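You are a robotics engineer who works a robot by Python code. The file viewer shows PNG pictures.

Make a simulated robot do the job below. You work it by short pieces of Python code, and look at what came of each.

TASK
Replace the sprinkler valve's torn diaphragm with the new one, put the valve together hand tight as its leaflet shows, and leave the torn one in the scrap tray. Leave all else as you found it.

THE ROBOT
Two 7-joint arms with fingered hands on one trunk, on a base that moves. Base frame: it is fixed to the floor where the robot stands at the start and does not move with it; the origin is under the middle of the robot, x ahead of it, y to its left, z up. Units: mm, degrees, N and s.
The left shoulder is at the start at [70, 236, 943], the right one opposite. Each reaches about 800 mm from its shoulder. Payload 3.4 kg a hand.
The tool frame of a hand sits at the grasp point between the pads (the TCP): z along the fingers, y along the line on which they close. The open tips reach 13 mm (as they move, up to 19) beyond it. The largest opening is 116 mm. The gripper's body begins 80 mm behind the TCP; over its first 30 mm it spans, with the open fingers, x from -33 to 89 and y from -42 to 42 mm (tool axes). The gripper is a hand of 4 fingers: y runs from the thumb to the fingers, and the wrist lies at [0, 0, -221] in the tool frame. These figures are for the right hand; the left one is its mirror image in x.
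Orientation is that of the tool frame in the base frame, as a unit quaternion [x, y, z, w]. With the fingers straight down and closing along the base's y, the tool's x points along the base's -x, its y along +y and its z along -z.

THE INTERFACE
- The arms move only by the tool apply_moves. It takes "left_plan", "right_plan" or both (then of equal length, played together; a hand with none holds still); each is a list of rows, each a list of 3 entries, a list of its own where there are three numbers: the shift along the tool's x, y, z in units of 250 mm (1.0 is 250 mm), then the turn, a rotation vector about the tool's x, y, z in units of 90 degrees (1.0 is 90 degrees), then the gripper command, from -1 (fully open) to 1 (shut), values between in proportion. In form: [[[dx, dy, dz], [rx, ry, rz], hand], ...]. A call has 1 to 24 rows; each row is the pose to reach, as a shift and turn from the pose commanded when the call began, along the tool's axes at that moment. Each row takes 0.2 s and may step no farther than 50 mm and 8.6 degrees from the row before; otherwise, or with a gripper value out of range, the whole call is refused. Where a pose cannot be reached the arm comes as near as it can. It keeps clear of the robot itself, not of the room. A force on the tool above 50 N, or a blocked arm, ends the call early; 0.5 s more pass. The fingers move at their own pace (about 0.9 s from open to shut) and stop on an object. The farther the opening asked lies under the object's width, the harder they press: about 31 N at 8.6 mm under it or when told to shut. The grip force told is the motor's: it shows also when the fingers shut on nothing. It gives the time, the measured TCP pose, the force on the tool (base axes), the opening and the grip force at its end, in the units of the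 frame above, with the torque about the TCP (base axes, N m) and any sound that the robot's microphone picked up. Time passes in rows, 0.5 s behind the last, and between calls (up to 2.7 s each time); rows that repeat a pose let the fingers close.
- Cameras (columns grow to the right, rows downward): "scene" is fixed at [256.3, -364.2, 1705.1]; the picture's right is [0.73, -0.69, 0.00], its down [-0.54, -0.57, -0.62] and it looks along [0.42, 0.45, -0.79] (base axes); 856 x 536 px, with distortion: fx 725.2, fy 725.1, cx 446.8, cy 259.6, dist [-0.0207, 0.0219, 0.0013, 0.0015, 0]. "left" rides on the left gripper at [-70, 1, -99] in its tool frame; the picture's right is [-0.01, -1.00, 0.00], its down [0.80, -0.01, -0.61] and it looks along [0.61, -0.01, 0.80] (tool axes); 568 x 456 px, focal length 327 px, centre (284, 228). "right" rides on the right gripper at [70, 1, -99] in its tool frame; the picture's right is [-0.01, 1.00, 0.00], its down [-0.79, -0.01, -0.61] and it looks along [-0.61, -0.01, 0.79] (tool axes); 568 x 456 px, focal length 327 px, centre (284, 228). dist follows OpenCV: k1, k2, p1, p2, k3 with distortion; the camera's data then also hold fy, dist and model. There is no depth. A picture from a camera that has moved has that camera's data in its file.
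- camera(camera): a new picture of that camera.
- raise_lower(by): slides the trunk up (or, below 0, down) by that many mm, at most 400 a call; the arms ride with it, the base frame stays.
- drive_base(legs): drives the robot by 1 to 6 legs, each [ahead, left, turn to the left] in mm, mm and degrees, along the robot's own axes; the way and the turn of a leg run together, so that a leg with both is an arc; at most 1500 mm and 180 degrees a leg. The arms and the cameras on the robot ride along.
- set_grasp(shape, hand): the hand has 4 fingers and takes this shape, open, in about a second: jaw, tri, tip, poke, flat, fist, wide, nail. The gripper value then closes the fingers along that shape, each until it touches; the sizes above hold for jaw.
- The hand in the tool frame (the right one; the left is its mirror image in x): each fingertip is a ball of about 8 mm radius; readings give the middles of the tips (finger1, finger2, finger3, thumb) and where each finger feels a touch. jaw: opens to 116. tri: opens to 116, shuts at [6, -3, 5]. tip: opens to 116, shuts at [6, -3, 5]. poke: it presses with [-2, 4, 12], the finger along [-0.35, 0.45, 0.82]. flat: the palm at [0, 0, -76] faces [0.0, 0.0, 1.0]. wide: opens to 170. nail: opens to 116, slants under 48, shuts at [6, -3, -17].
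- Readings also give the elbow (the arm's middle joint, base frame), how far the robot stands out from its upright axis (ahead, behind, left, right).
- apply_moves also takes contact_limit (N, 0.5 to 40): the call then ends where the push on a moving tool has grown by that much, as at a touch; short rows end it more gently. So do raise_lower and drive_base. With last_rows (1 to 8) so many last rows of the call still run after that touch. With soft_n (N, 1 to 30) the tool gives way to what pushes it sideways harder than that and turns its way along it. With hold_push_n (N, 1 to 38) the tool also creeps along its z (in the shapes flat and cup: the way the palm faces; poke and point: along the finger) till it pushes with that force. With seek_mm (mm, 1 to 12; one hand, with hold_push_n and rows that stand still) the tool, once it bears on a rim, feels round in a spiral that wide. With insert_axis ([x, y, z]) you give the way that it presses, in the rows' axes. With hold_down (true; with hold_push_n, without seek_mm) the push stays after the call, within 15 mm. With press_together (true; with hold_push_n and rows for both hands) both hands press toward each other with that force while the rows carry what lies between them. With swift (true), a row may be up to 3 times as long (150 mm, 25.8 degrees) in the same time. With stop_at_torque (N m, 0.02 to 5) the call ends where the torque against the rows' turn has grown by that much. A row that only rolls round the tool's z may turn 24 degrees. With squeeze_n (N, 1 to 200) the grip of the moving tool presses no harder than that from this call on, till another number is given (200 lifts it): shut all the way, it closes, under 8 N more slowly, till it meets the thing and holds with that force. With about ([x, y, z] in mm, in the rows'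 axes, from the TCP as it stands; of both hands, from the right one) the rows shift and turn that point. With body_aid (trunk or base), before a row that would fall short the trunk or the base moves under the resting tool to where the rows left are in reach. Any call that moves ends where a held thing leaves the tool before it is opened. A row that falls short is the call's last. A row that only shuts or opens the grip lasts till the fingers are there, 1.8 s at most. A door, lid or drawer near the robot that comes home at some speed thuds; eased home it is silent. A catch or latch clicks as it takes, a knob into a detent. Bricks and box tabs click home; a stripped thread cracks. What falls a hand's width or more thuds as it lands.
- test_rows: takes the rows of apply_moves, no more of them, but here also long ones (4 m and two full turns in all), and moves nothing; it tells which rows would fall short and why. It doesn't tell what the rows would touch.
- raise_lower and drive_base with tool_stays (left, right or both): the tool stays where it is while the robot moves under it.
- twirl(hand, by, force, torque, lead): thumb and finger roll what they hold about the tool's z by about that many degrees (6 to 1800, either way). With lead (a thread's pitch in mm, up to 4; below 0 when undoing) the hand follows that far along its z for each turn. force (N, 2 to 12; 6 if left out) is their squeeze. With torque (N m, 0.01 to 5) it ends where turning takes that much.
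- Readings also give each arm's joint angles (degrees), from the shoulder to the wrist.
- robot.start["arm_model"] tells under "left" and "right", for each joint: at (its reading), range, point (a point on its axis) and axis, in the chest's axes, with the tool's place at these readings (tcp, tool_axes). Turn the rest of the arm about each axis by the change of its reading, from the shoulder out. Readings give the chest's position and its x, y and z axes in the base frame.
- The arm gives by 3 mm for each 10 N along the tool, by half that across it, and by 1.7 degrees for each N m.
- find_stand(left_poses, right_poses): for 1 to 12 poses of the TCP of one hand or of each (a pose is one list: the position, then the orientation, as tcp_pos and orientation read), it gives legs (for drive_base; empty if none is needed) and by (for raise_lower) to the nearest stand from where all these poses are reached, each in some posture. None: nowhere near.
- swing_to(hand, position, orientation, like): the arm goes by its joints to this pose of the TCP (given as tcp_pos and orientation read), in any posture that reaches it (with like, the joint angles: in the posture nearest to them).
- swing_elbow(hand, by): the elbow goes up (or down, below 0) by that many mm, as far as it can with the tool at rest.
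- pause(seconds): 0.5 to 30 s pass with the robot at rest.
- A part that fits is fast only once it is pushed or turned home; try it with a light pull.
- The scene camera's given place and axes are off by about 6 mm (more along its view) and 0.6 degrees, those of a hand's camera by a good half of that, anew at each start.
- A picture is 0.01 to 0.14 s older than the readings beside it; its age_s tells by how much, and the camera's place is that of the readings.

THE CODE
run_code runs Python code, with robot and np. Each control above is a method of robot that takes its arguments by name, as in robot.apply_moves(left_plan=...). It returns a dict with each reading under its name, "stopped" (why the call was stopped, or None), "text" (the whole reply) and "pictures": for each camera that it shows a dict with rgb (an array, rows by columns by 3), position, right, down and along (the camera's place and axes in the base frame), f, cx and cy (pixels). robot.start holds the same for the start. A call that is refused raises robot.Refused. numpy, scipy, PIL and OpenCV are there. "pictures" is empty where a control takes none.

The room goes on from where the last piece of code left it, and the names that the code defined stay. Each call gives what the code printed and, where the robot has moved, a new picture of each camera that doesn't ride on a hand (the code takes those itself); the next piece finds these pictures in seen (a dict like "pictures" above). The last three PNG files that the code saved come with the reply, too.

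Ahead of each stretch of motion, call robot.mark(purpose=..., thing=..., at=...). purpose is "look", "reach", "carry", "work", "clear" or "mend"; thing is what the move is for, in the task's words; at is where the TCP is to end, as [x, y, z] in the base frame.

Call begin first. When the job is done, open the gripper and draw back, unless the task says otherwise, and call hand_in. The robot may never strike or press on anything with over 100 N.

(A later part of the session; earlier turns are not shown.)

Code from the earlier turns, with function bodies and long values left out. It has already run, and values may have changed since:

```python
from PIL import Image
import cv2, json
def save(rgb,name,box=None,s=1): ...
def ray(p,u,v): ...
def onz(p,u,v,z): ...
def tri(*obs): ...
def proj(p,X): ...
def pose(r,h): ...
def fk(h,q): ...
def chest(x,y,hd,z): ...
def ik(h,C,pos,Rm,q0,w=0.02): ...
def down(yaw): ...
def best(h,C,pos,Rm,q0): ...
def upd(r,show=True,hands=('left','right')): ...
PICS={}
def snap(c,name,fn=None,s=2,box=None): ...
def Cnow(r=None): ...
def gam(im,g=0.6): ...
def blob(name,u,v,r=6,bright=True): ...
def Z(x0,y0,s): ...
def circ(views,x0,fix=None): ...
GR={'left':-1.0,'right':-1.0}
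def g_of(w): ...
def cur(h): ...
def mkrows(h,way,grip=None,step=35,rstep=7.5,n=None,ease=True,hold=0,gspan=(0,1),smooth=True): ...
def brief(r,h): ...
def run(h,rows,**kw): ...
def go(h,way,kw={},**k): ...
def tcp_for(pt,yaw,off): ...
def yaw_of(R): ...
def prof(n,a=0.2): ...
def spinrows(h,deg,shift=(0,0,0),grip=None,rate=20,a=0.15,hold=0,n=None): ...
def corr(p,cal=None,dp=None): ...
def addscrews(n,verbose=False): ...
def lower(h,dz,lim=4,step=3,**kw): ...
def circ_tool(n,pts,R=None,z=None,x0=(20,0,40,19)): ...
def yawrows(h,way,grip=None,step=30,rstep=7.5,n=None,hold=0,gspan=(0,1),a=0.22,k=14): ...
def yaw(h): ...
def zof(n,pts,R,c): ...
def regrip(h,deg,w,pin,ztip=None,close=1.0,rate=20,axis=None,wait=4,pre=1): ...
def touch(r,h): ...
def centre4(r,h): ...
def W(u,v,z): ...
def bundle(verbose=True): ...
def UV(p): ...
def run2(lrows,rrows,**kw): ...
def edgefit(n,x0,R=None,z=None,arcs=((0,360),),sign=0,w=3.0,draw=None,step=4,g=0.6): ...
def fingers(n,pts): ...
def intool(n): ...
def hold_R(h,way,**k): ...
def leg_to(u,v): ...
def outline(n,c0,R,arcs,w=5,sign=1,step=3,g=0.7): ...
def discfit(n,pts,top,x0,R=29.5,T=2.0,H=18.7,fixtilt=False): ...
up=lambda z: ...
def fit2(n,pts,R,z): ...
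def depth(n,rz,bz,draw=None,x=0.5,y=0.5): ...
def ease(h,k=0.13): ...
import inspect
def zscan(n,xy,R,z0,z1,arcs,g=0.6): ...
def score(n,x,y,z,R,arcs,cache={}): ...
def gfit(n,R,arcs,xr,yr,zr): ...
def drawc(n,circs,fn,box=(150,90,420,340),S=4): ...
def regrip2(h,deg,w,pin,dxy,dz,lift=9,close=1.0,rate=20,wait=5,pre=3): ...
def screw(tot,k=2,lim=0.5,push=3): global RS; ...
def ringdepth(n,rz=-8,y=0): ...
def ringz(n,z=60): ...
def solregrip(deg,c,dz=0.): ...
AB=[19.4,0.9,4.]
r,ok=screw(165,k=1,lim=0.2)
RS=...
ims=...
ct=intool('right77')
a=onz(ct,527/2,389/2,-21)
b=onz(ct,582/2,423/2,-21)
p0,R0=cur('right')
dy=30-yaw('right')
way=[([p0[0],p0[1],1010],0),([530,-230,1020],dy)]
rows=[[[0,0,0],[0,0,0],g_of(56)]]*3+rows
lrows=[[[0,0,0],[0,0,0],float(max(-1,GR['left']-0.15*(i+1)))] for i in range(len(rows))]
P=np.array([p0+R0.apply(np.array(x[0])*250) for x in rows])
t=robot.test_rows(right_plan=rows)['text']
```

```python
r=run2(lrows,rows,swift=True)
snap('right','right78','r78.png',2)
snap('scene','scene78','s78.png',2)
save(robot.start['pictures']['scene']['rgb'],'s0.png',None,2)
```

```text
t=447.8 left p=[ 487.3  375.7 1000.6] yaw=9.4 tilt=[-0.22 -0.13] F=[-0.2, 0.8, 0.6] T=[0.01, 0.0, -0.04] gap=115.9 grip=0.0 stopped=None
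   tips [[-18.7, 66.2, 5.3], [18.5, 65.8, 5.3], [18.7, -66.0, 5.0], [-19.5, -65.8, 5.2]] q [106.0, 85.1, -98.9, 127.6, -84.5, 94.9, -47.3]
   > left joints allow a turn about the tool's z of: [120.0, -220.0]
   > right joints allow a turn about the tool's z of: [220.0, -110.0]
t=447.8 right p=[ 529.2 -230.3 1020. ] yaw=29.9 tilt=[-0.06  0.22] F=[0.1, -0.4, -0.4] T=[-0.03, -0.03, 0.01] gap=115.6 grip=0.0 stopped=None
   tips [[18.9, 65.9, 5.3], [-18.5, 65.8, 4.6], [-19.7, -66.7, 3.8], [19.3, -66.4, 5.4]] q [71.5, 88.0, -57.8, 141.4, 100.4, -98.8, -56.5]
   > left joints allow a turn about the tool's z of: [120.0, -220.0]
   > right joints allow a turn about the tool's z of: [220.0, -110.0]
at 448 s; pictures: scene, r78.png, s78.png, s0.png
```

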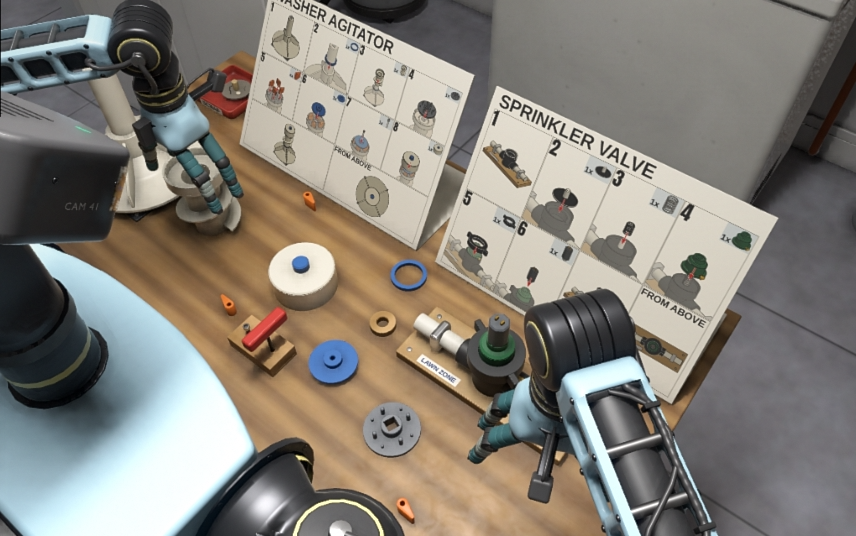

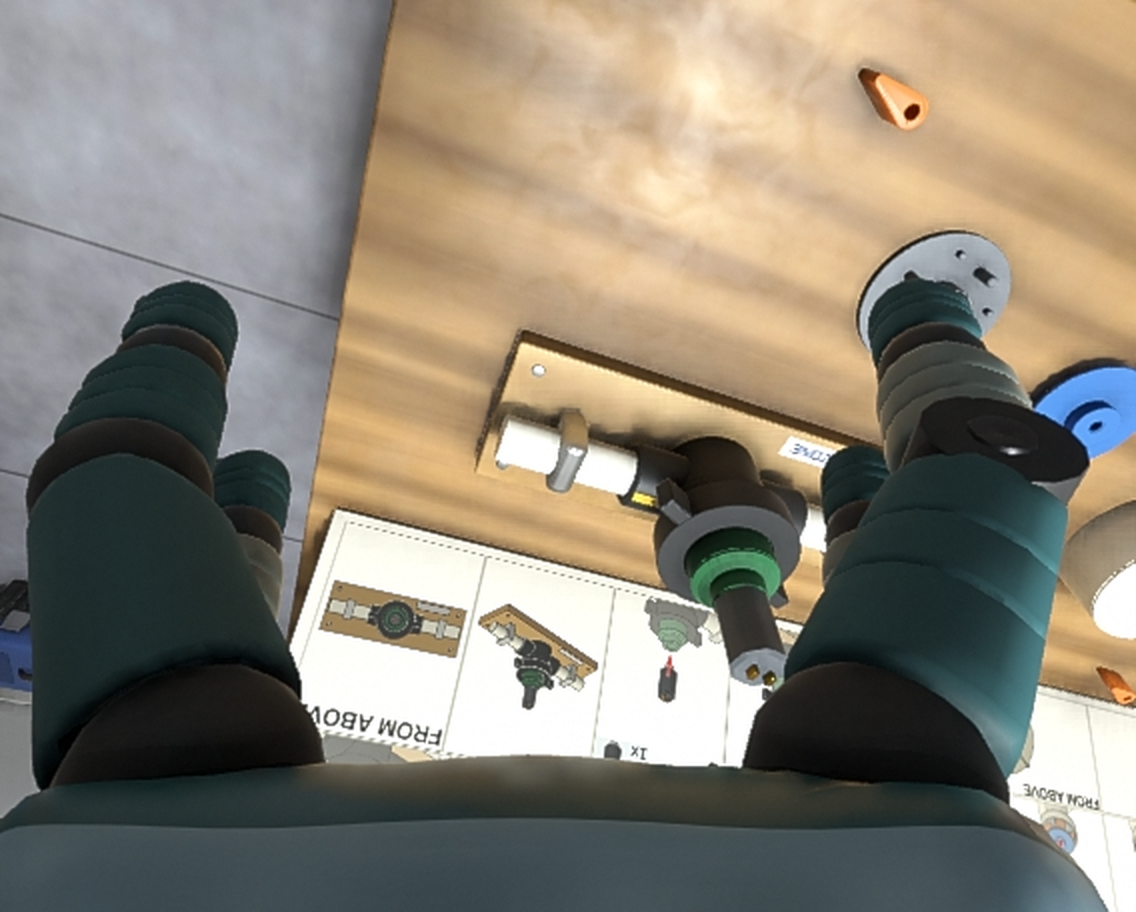

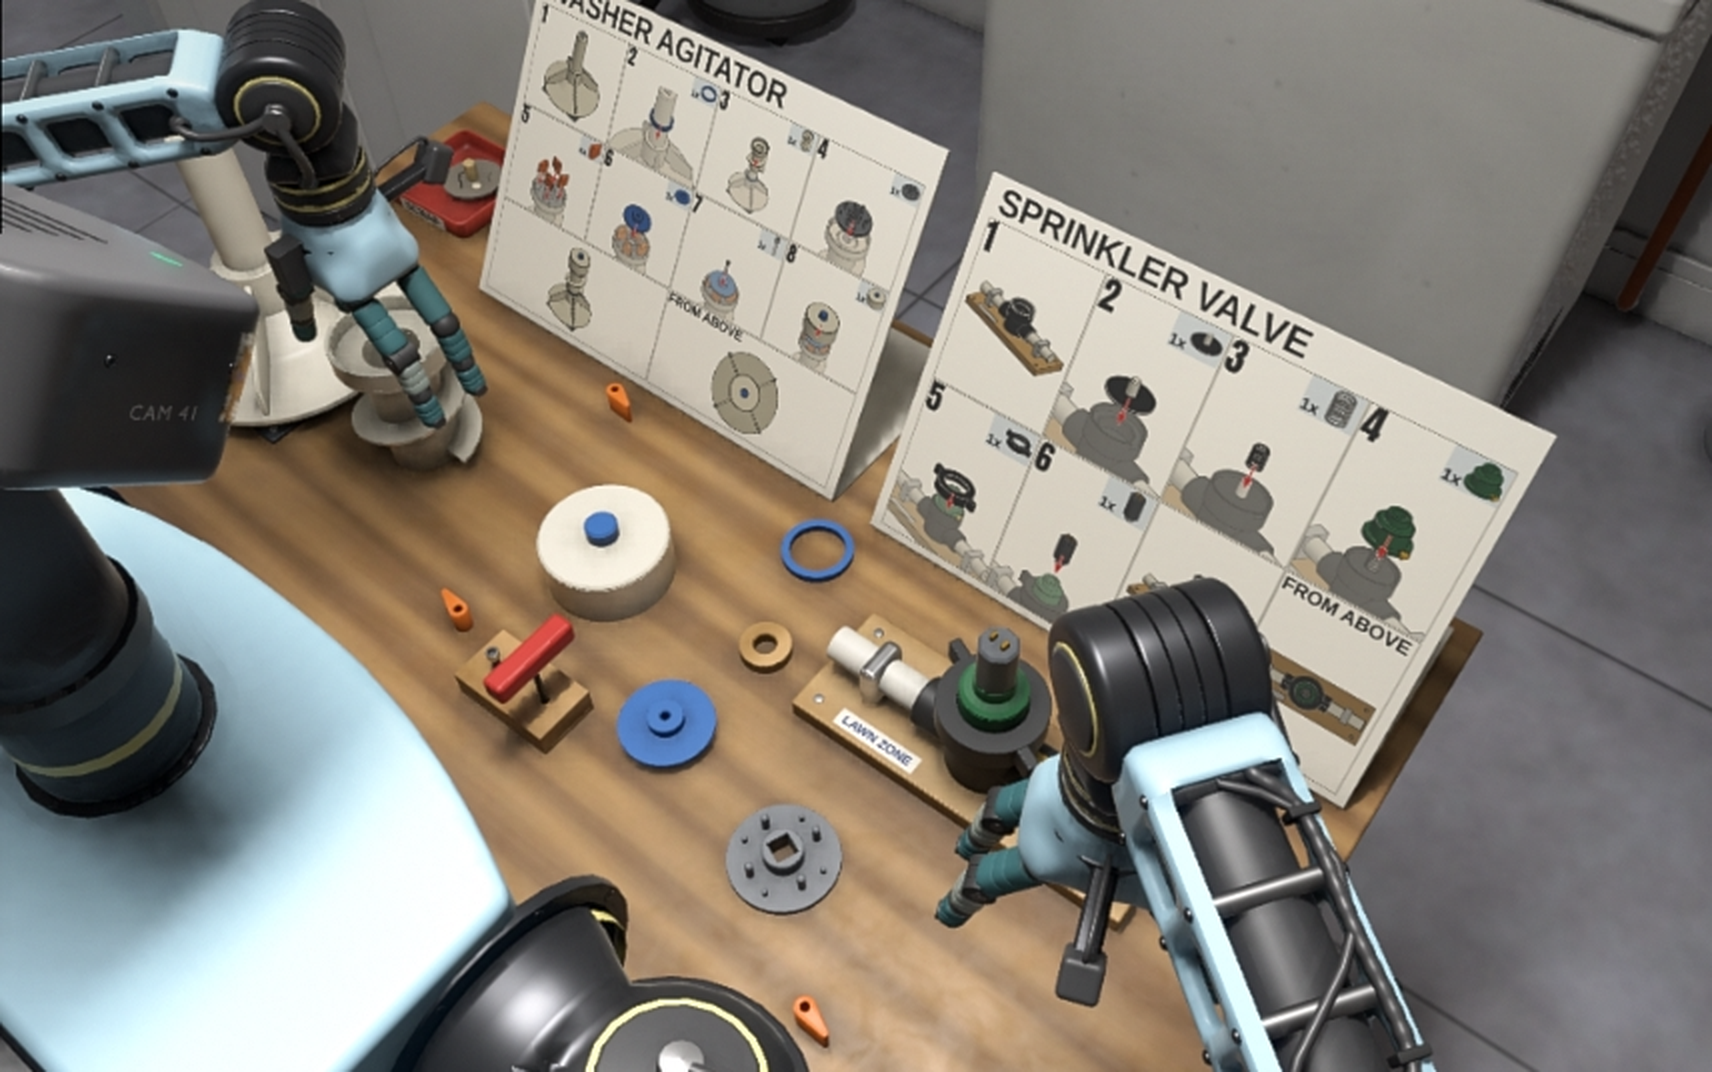

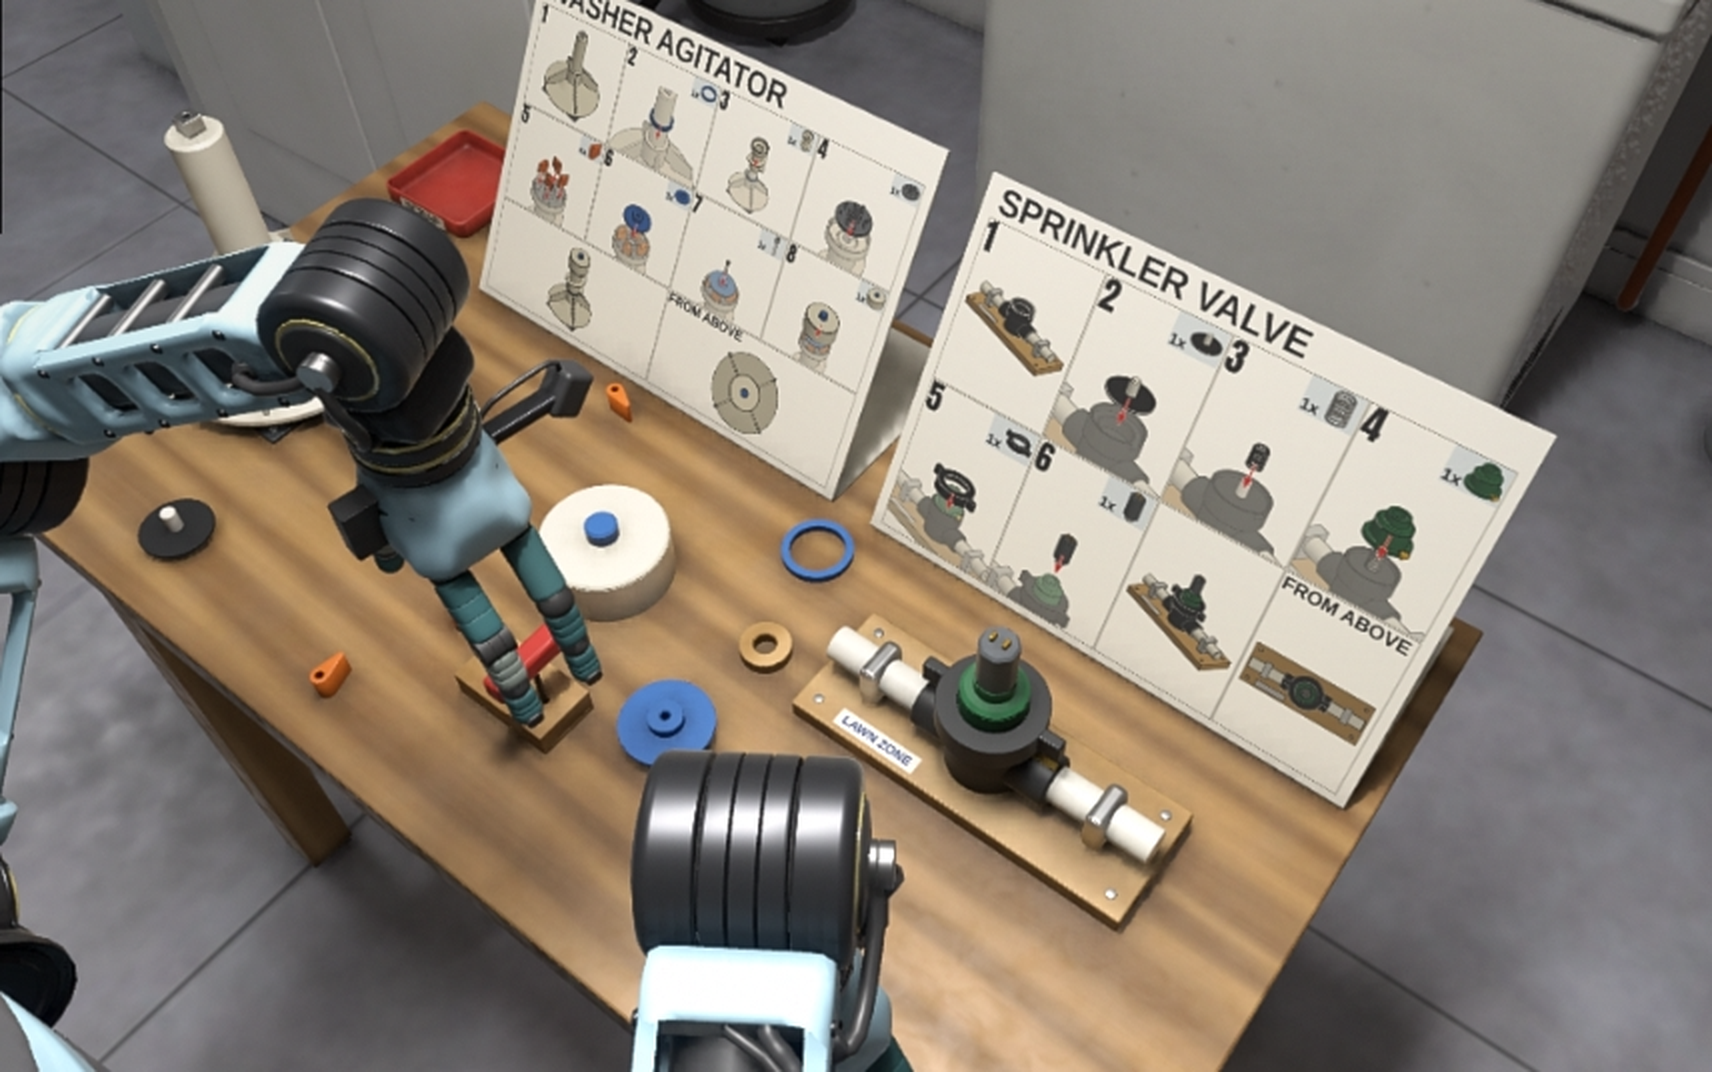

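```python
p=snap('left','leftF','lF.png',2)
a=robot.start['pictures']['scene']['rgb'];b=PICS['scene78']['rgb']
I=np.hstack([cv2.resize(x[295:405,445:555],None,fx=6,fy=6,interpolation=cv2.INTER_CUBIC) for x in(a,b)]+[cv2.resize(b[40:150,170:280],None,fx=6,fy=6,interpolation=cv2.INTER_CUBIC)])
Image.fromarray(I).save('fin.png')
# where the orange part near the front edge stood at the start, projected into the left picture
s0=robot.start['pictures']['scene']
d=np.array(s0['along'])+np.array(s0['right'])*(165-446.8)/725.2+np.array(s0['down'])*(337-259.6)/725.1
P=np.array(s0['position'])+d*(785-s0['position'][2])/d[2];q=P-np.array(p['position'])
print(P,2*(p['cx']+p['f']*q@np.array(p['right'])/(q@np.array(p['along']))),2*(p['cy']+p['f']*q@np.array(p['down'])/(q@np.array(p['along']))))
```

```text
[347.99 345.23 785.  ] 578.3579901464134 413.08772342912334
at 448 s; pictures: lF.png, fin.png
```

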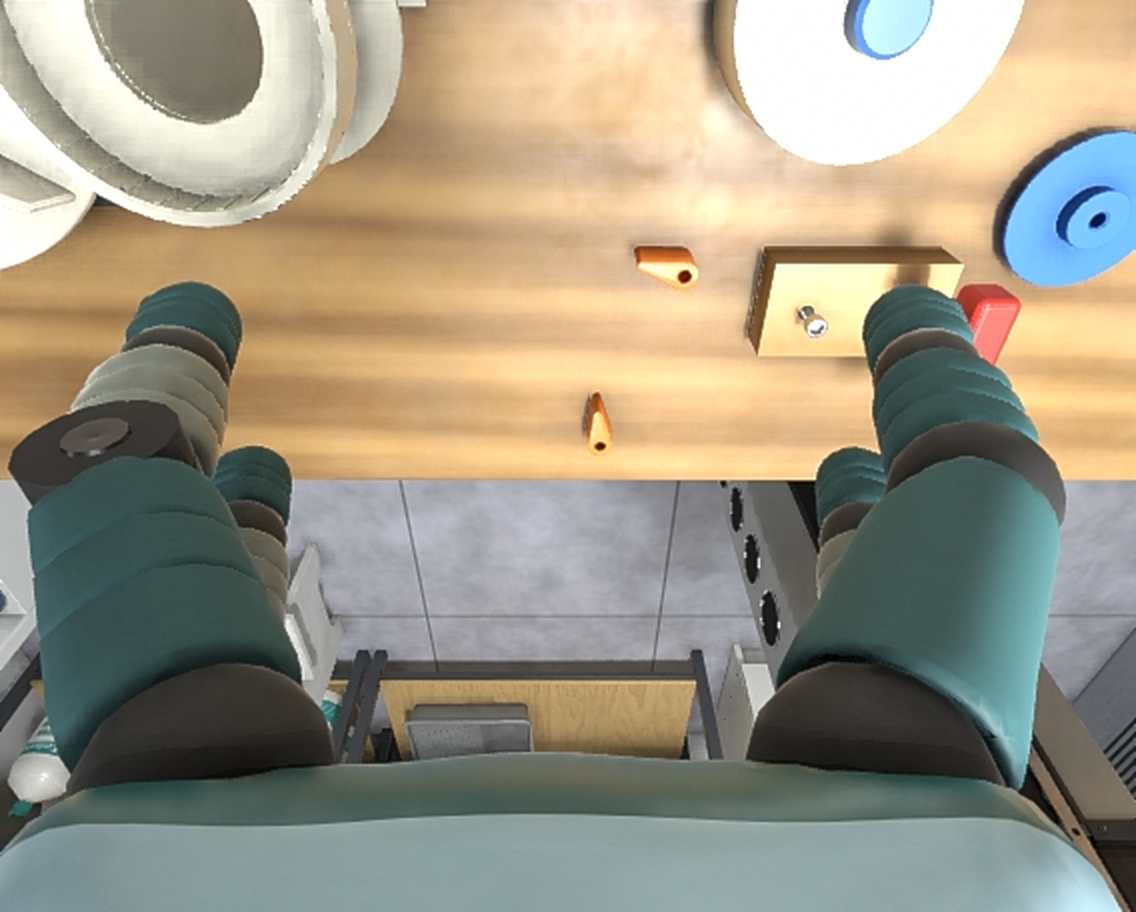

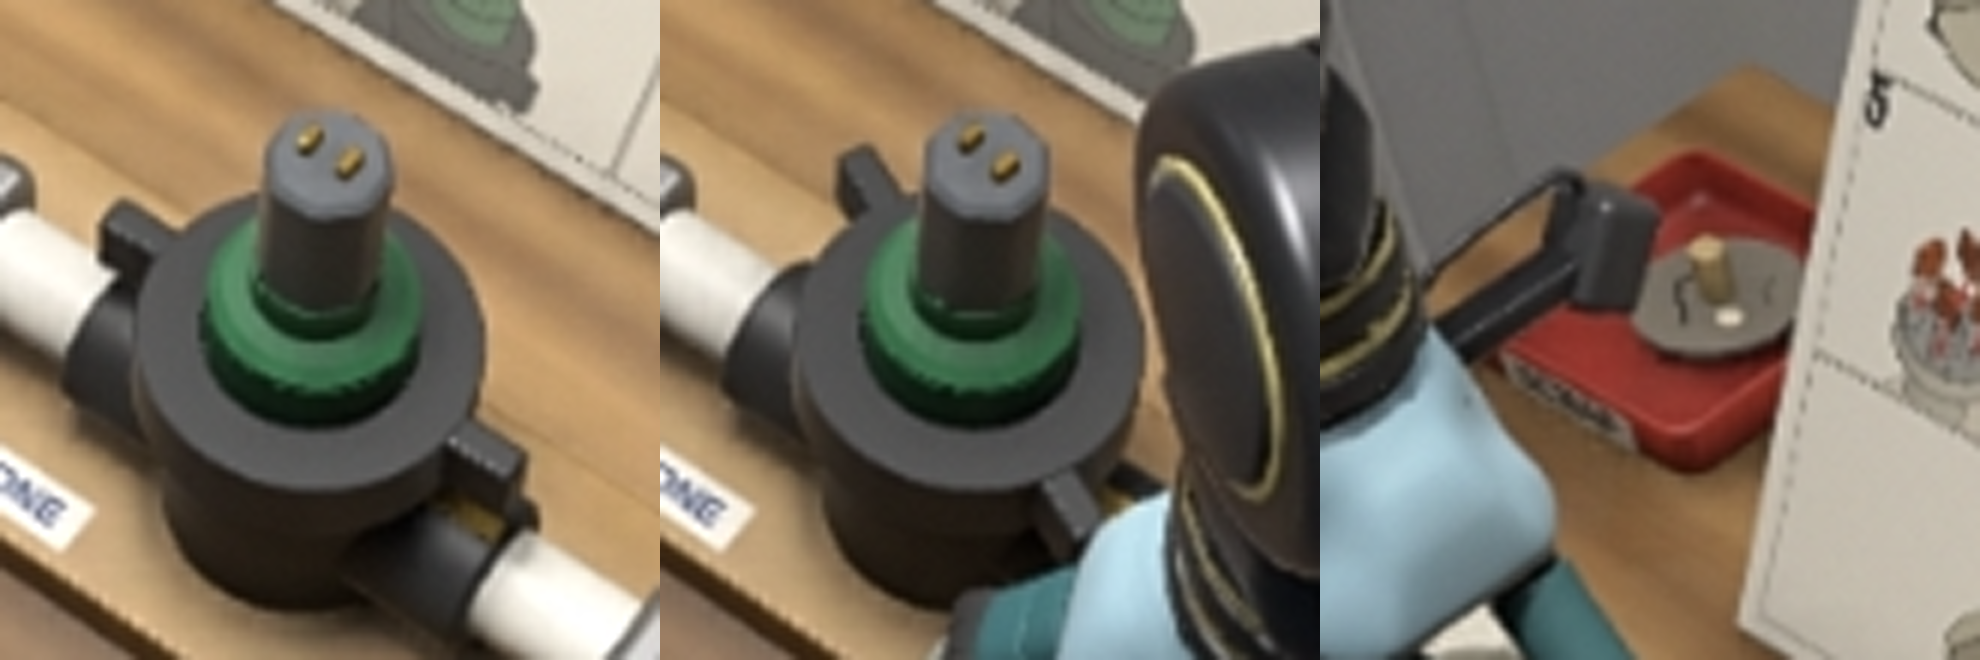

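Request:
hand_in()

```text
Handed in.
```

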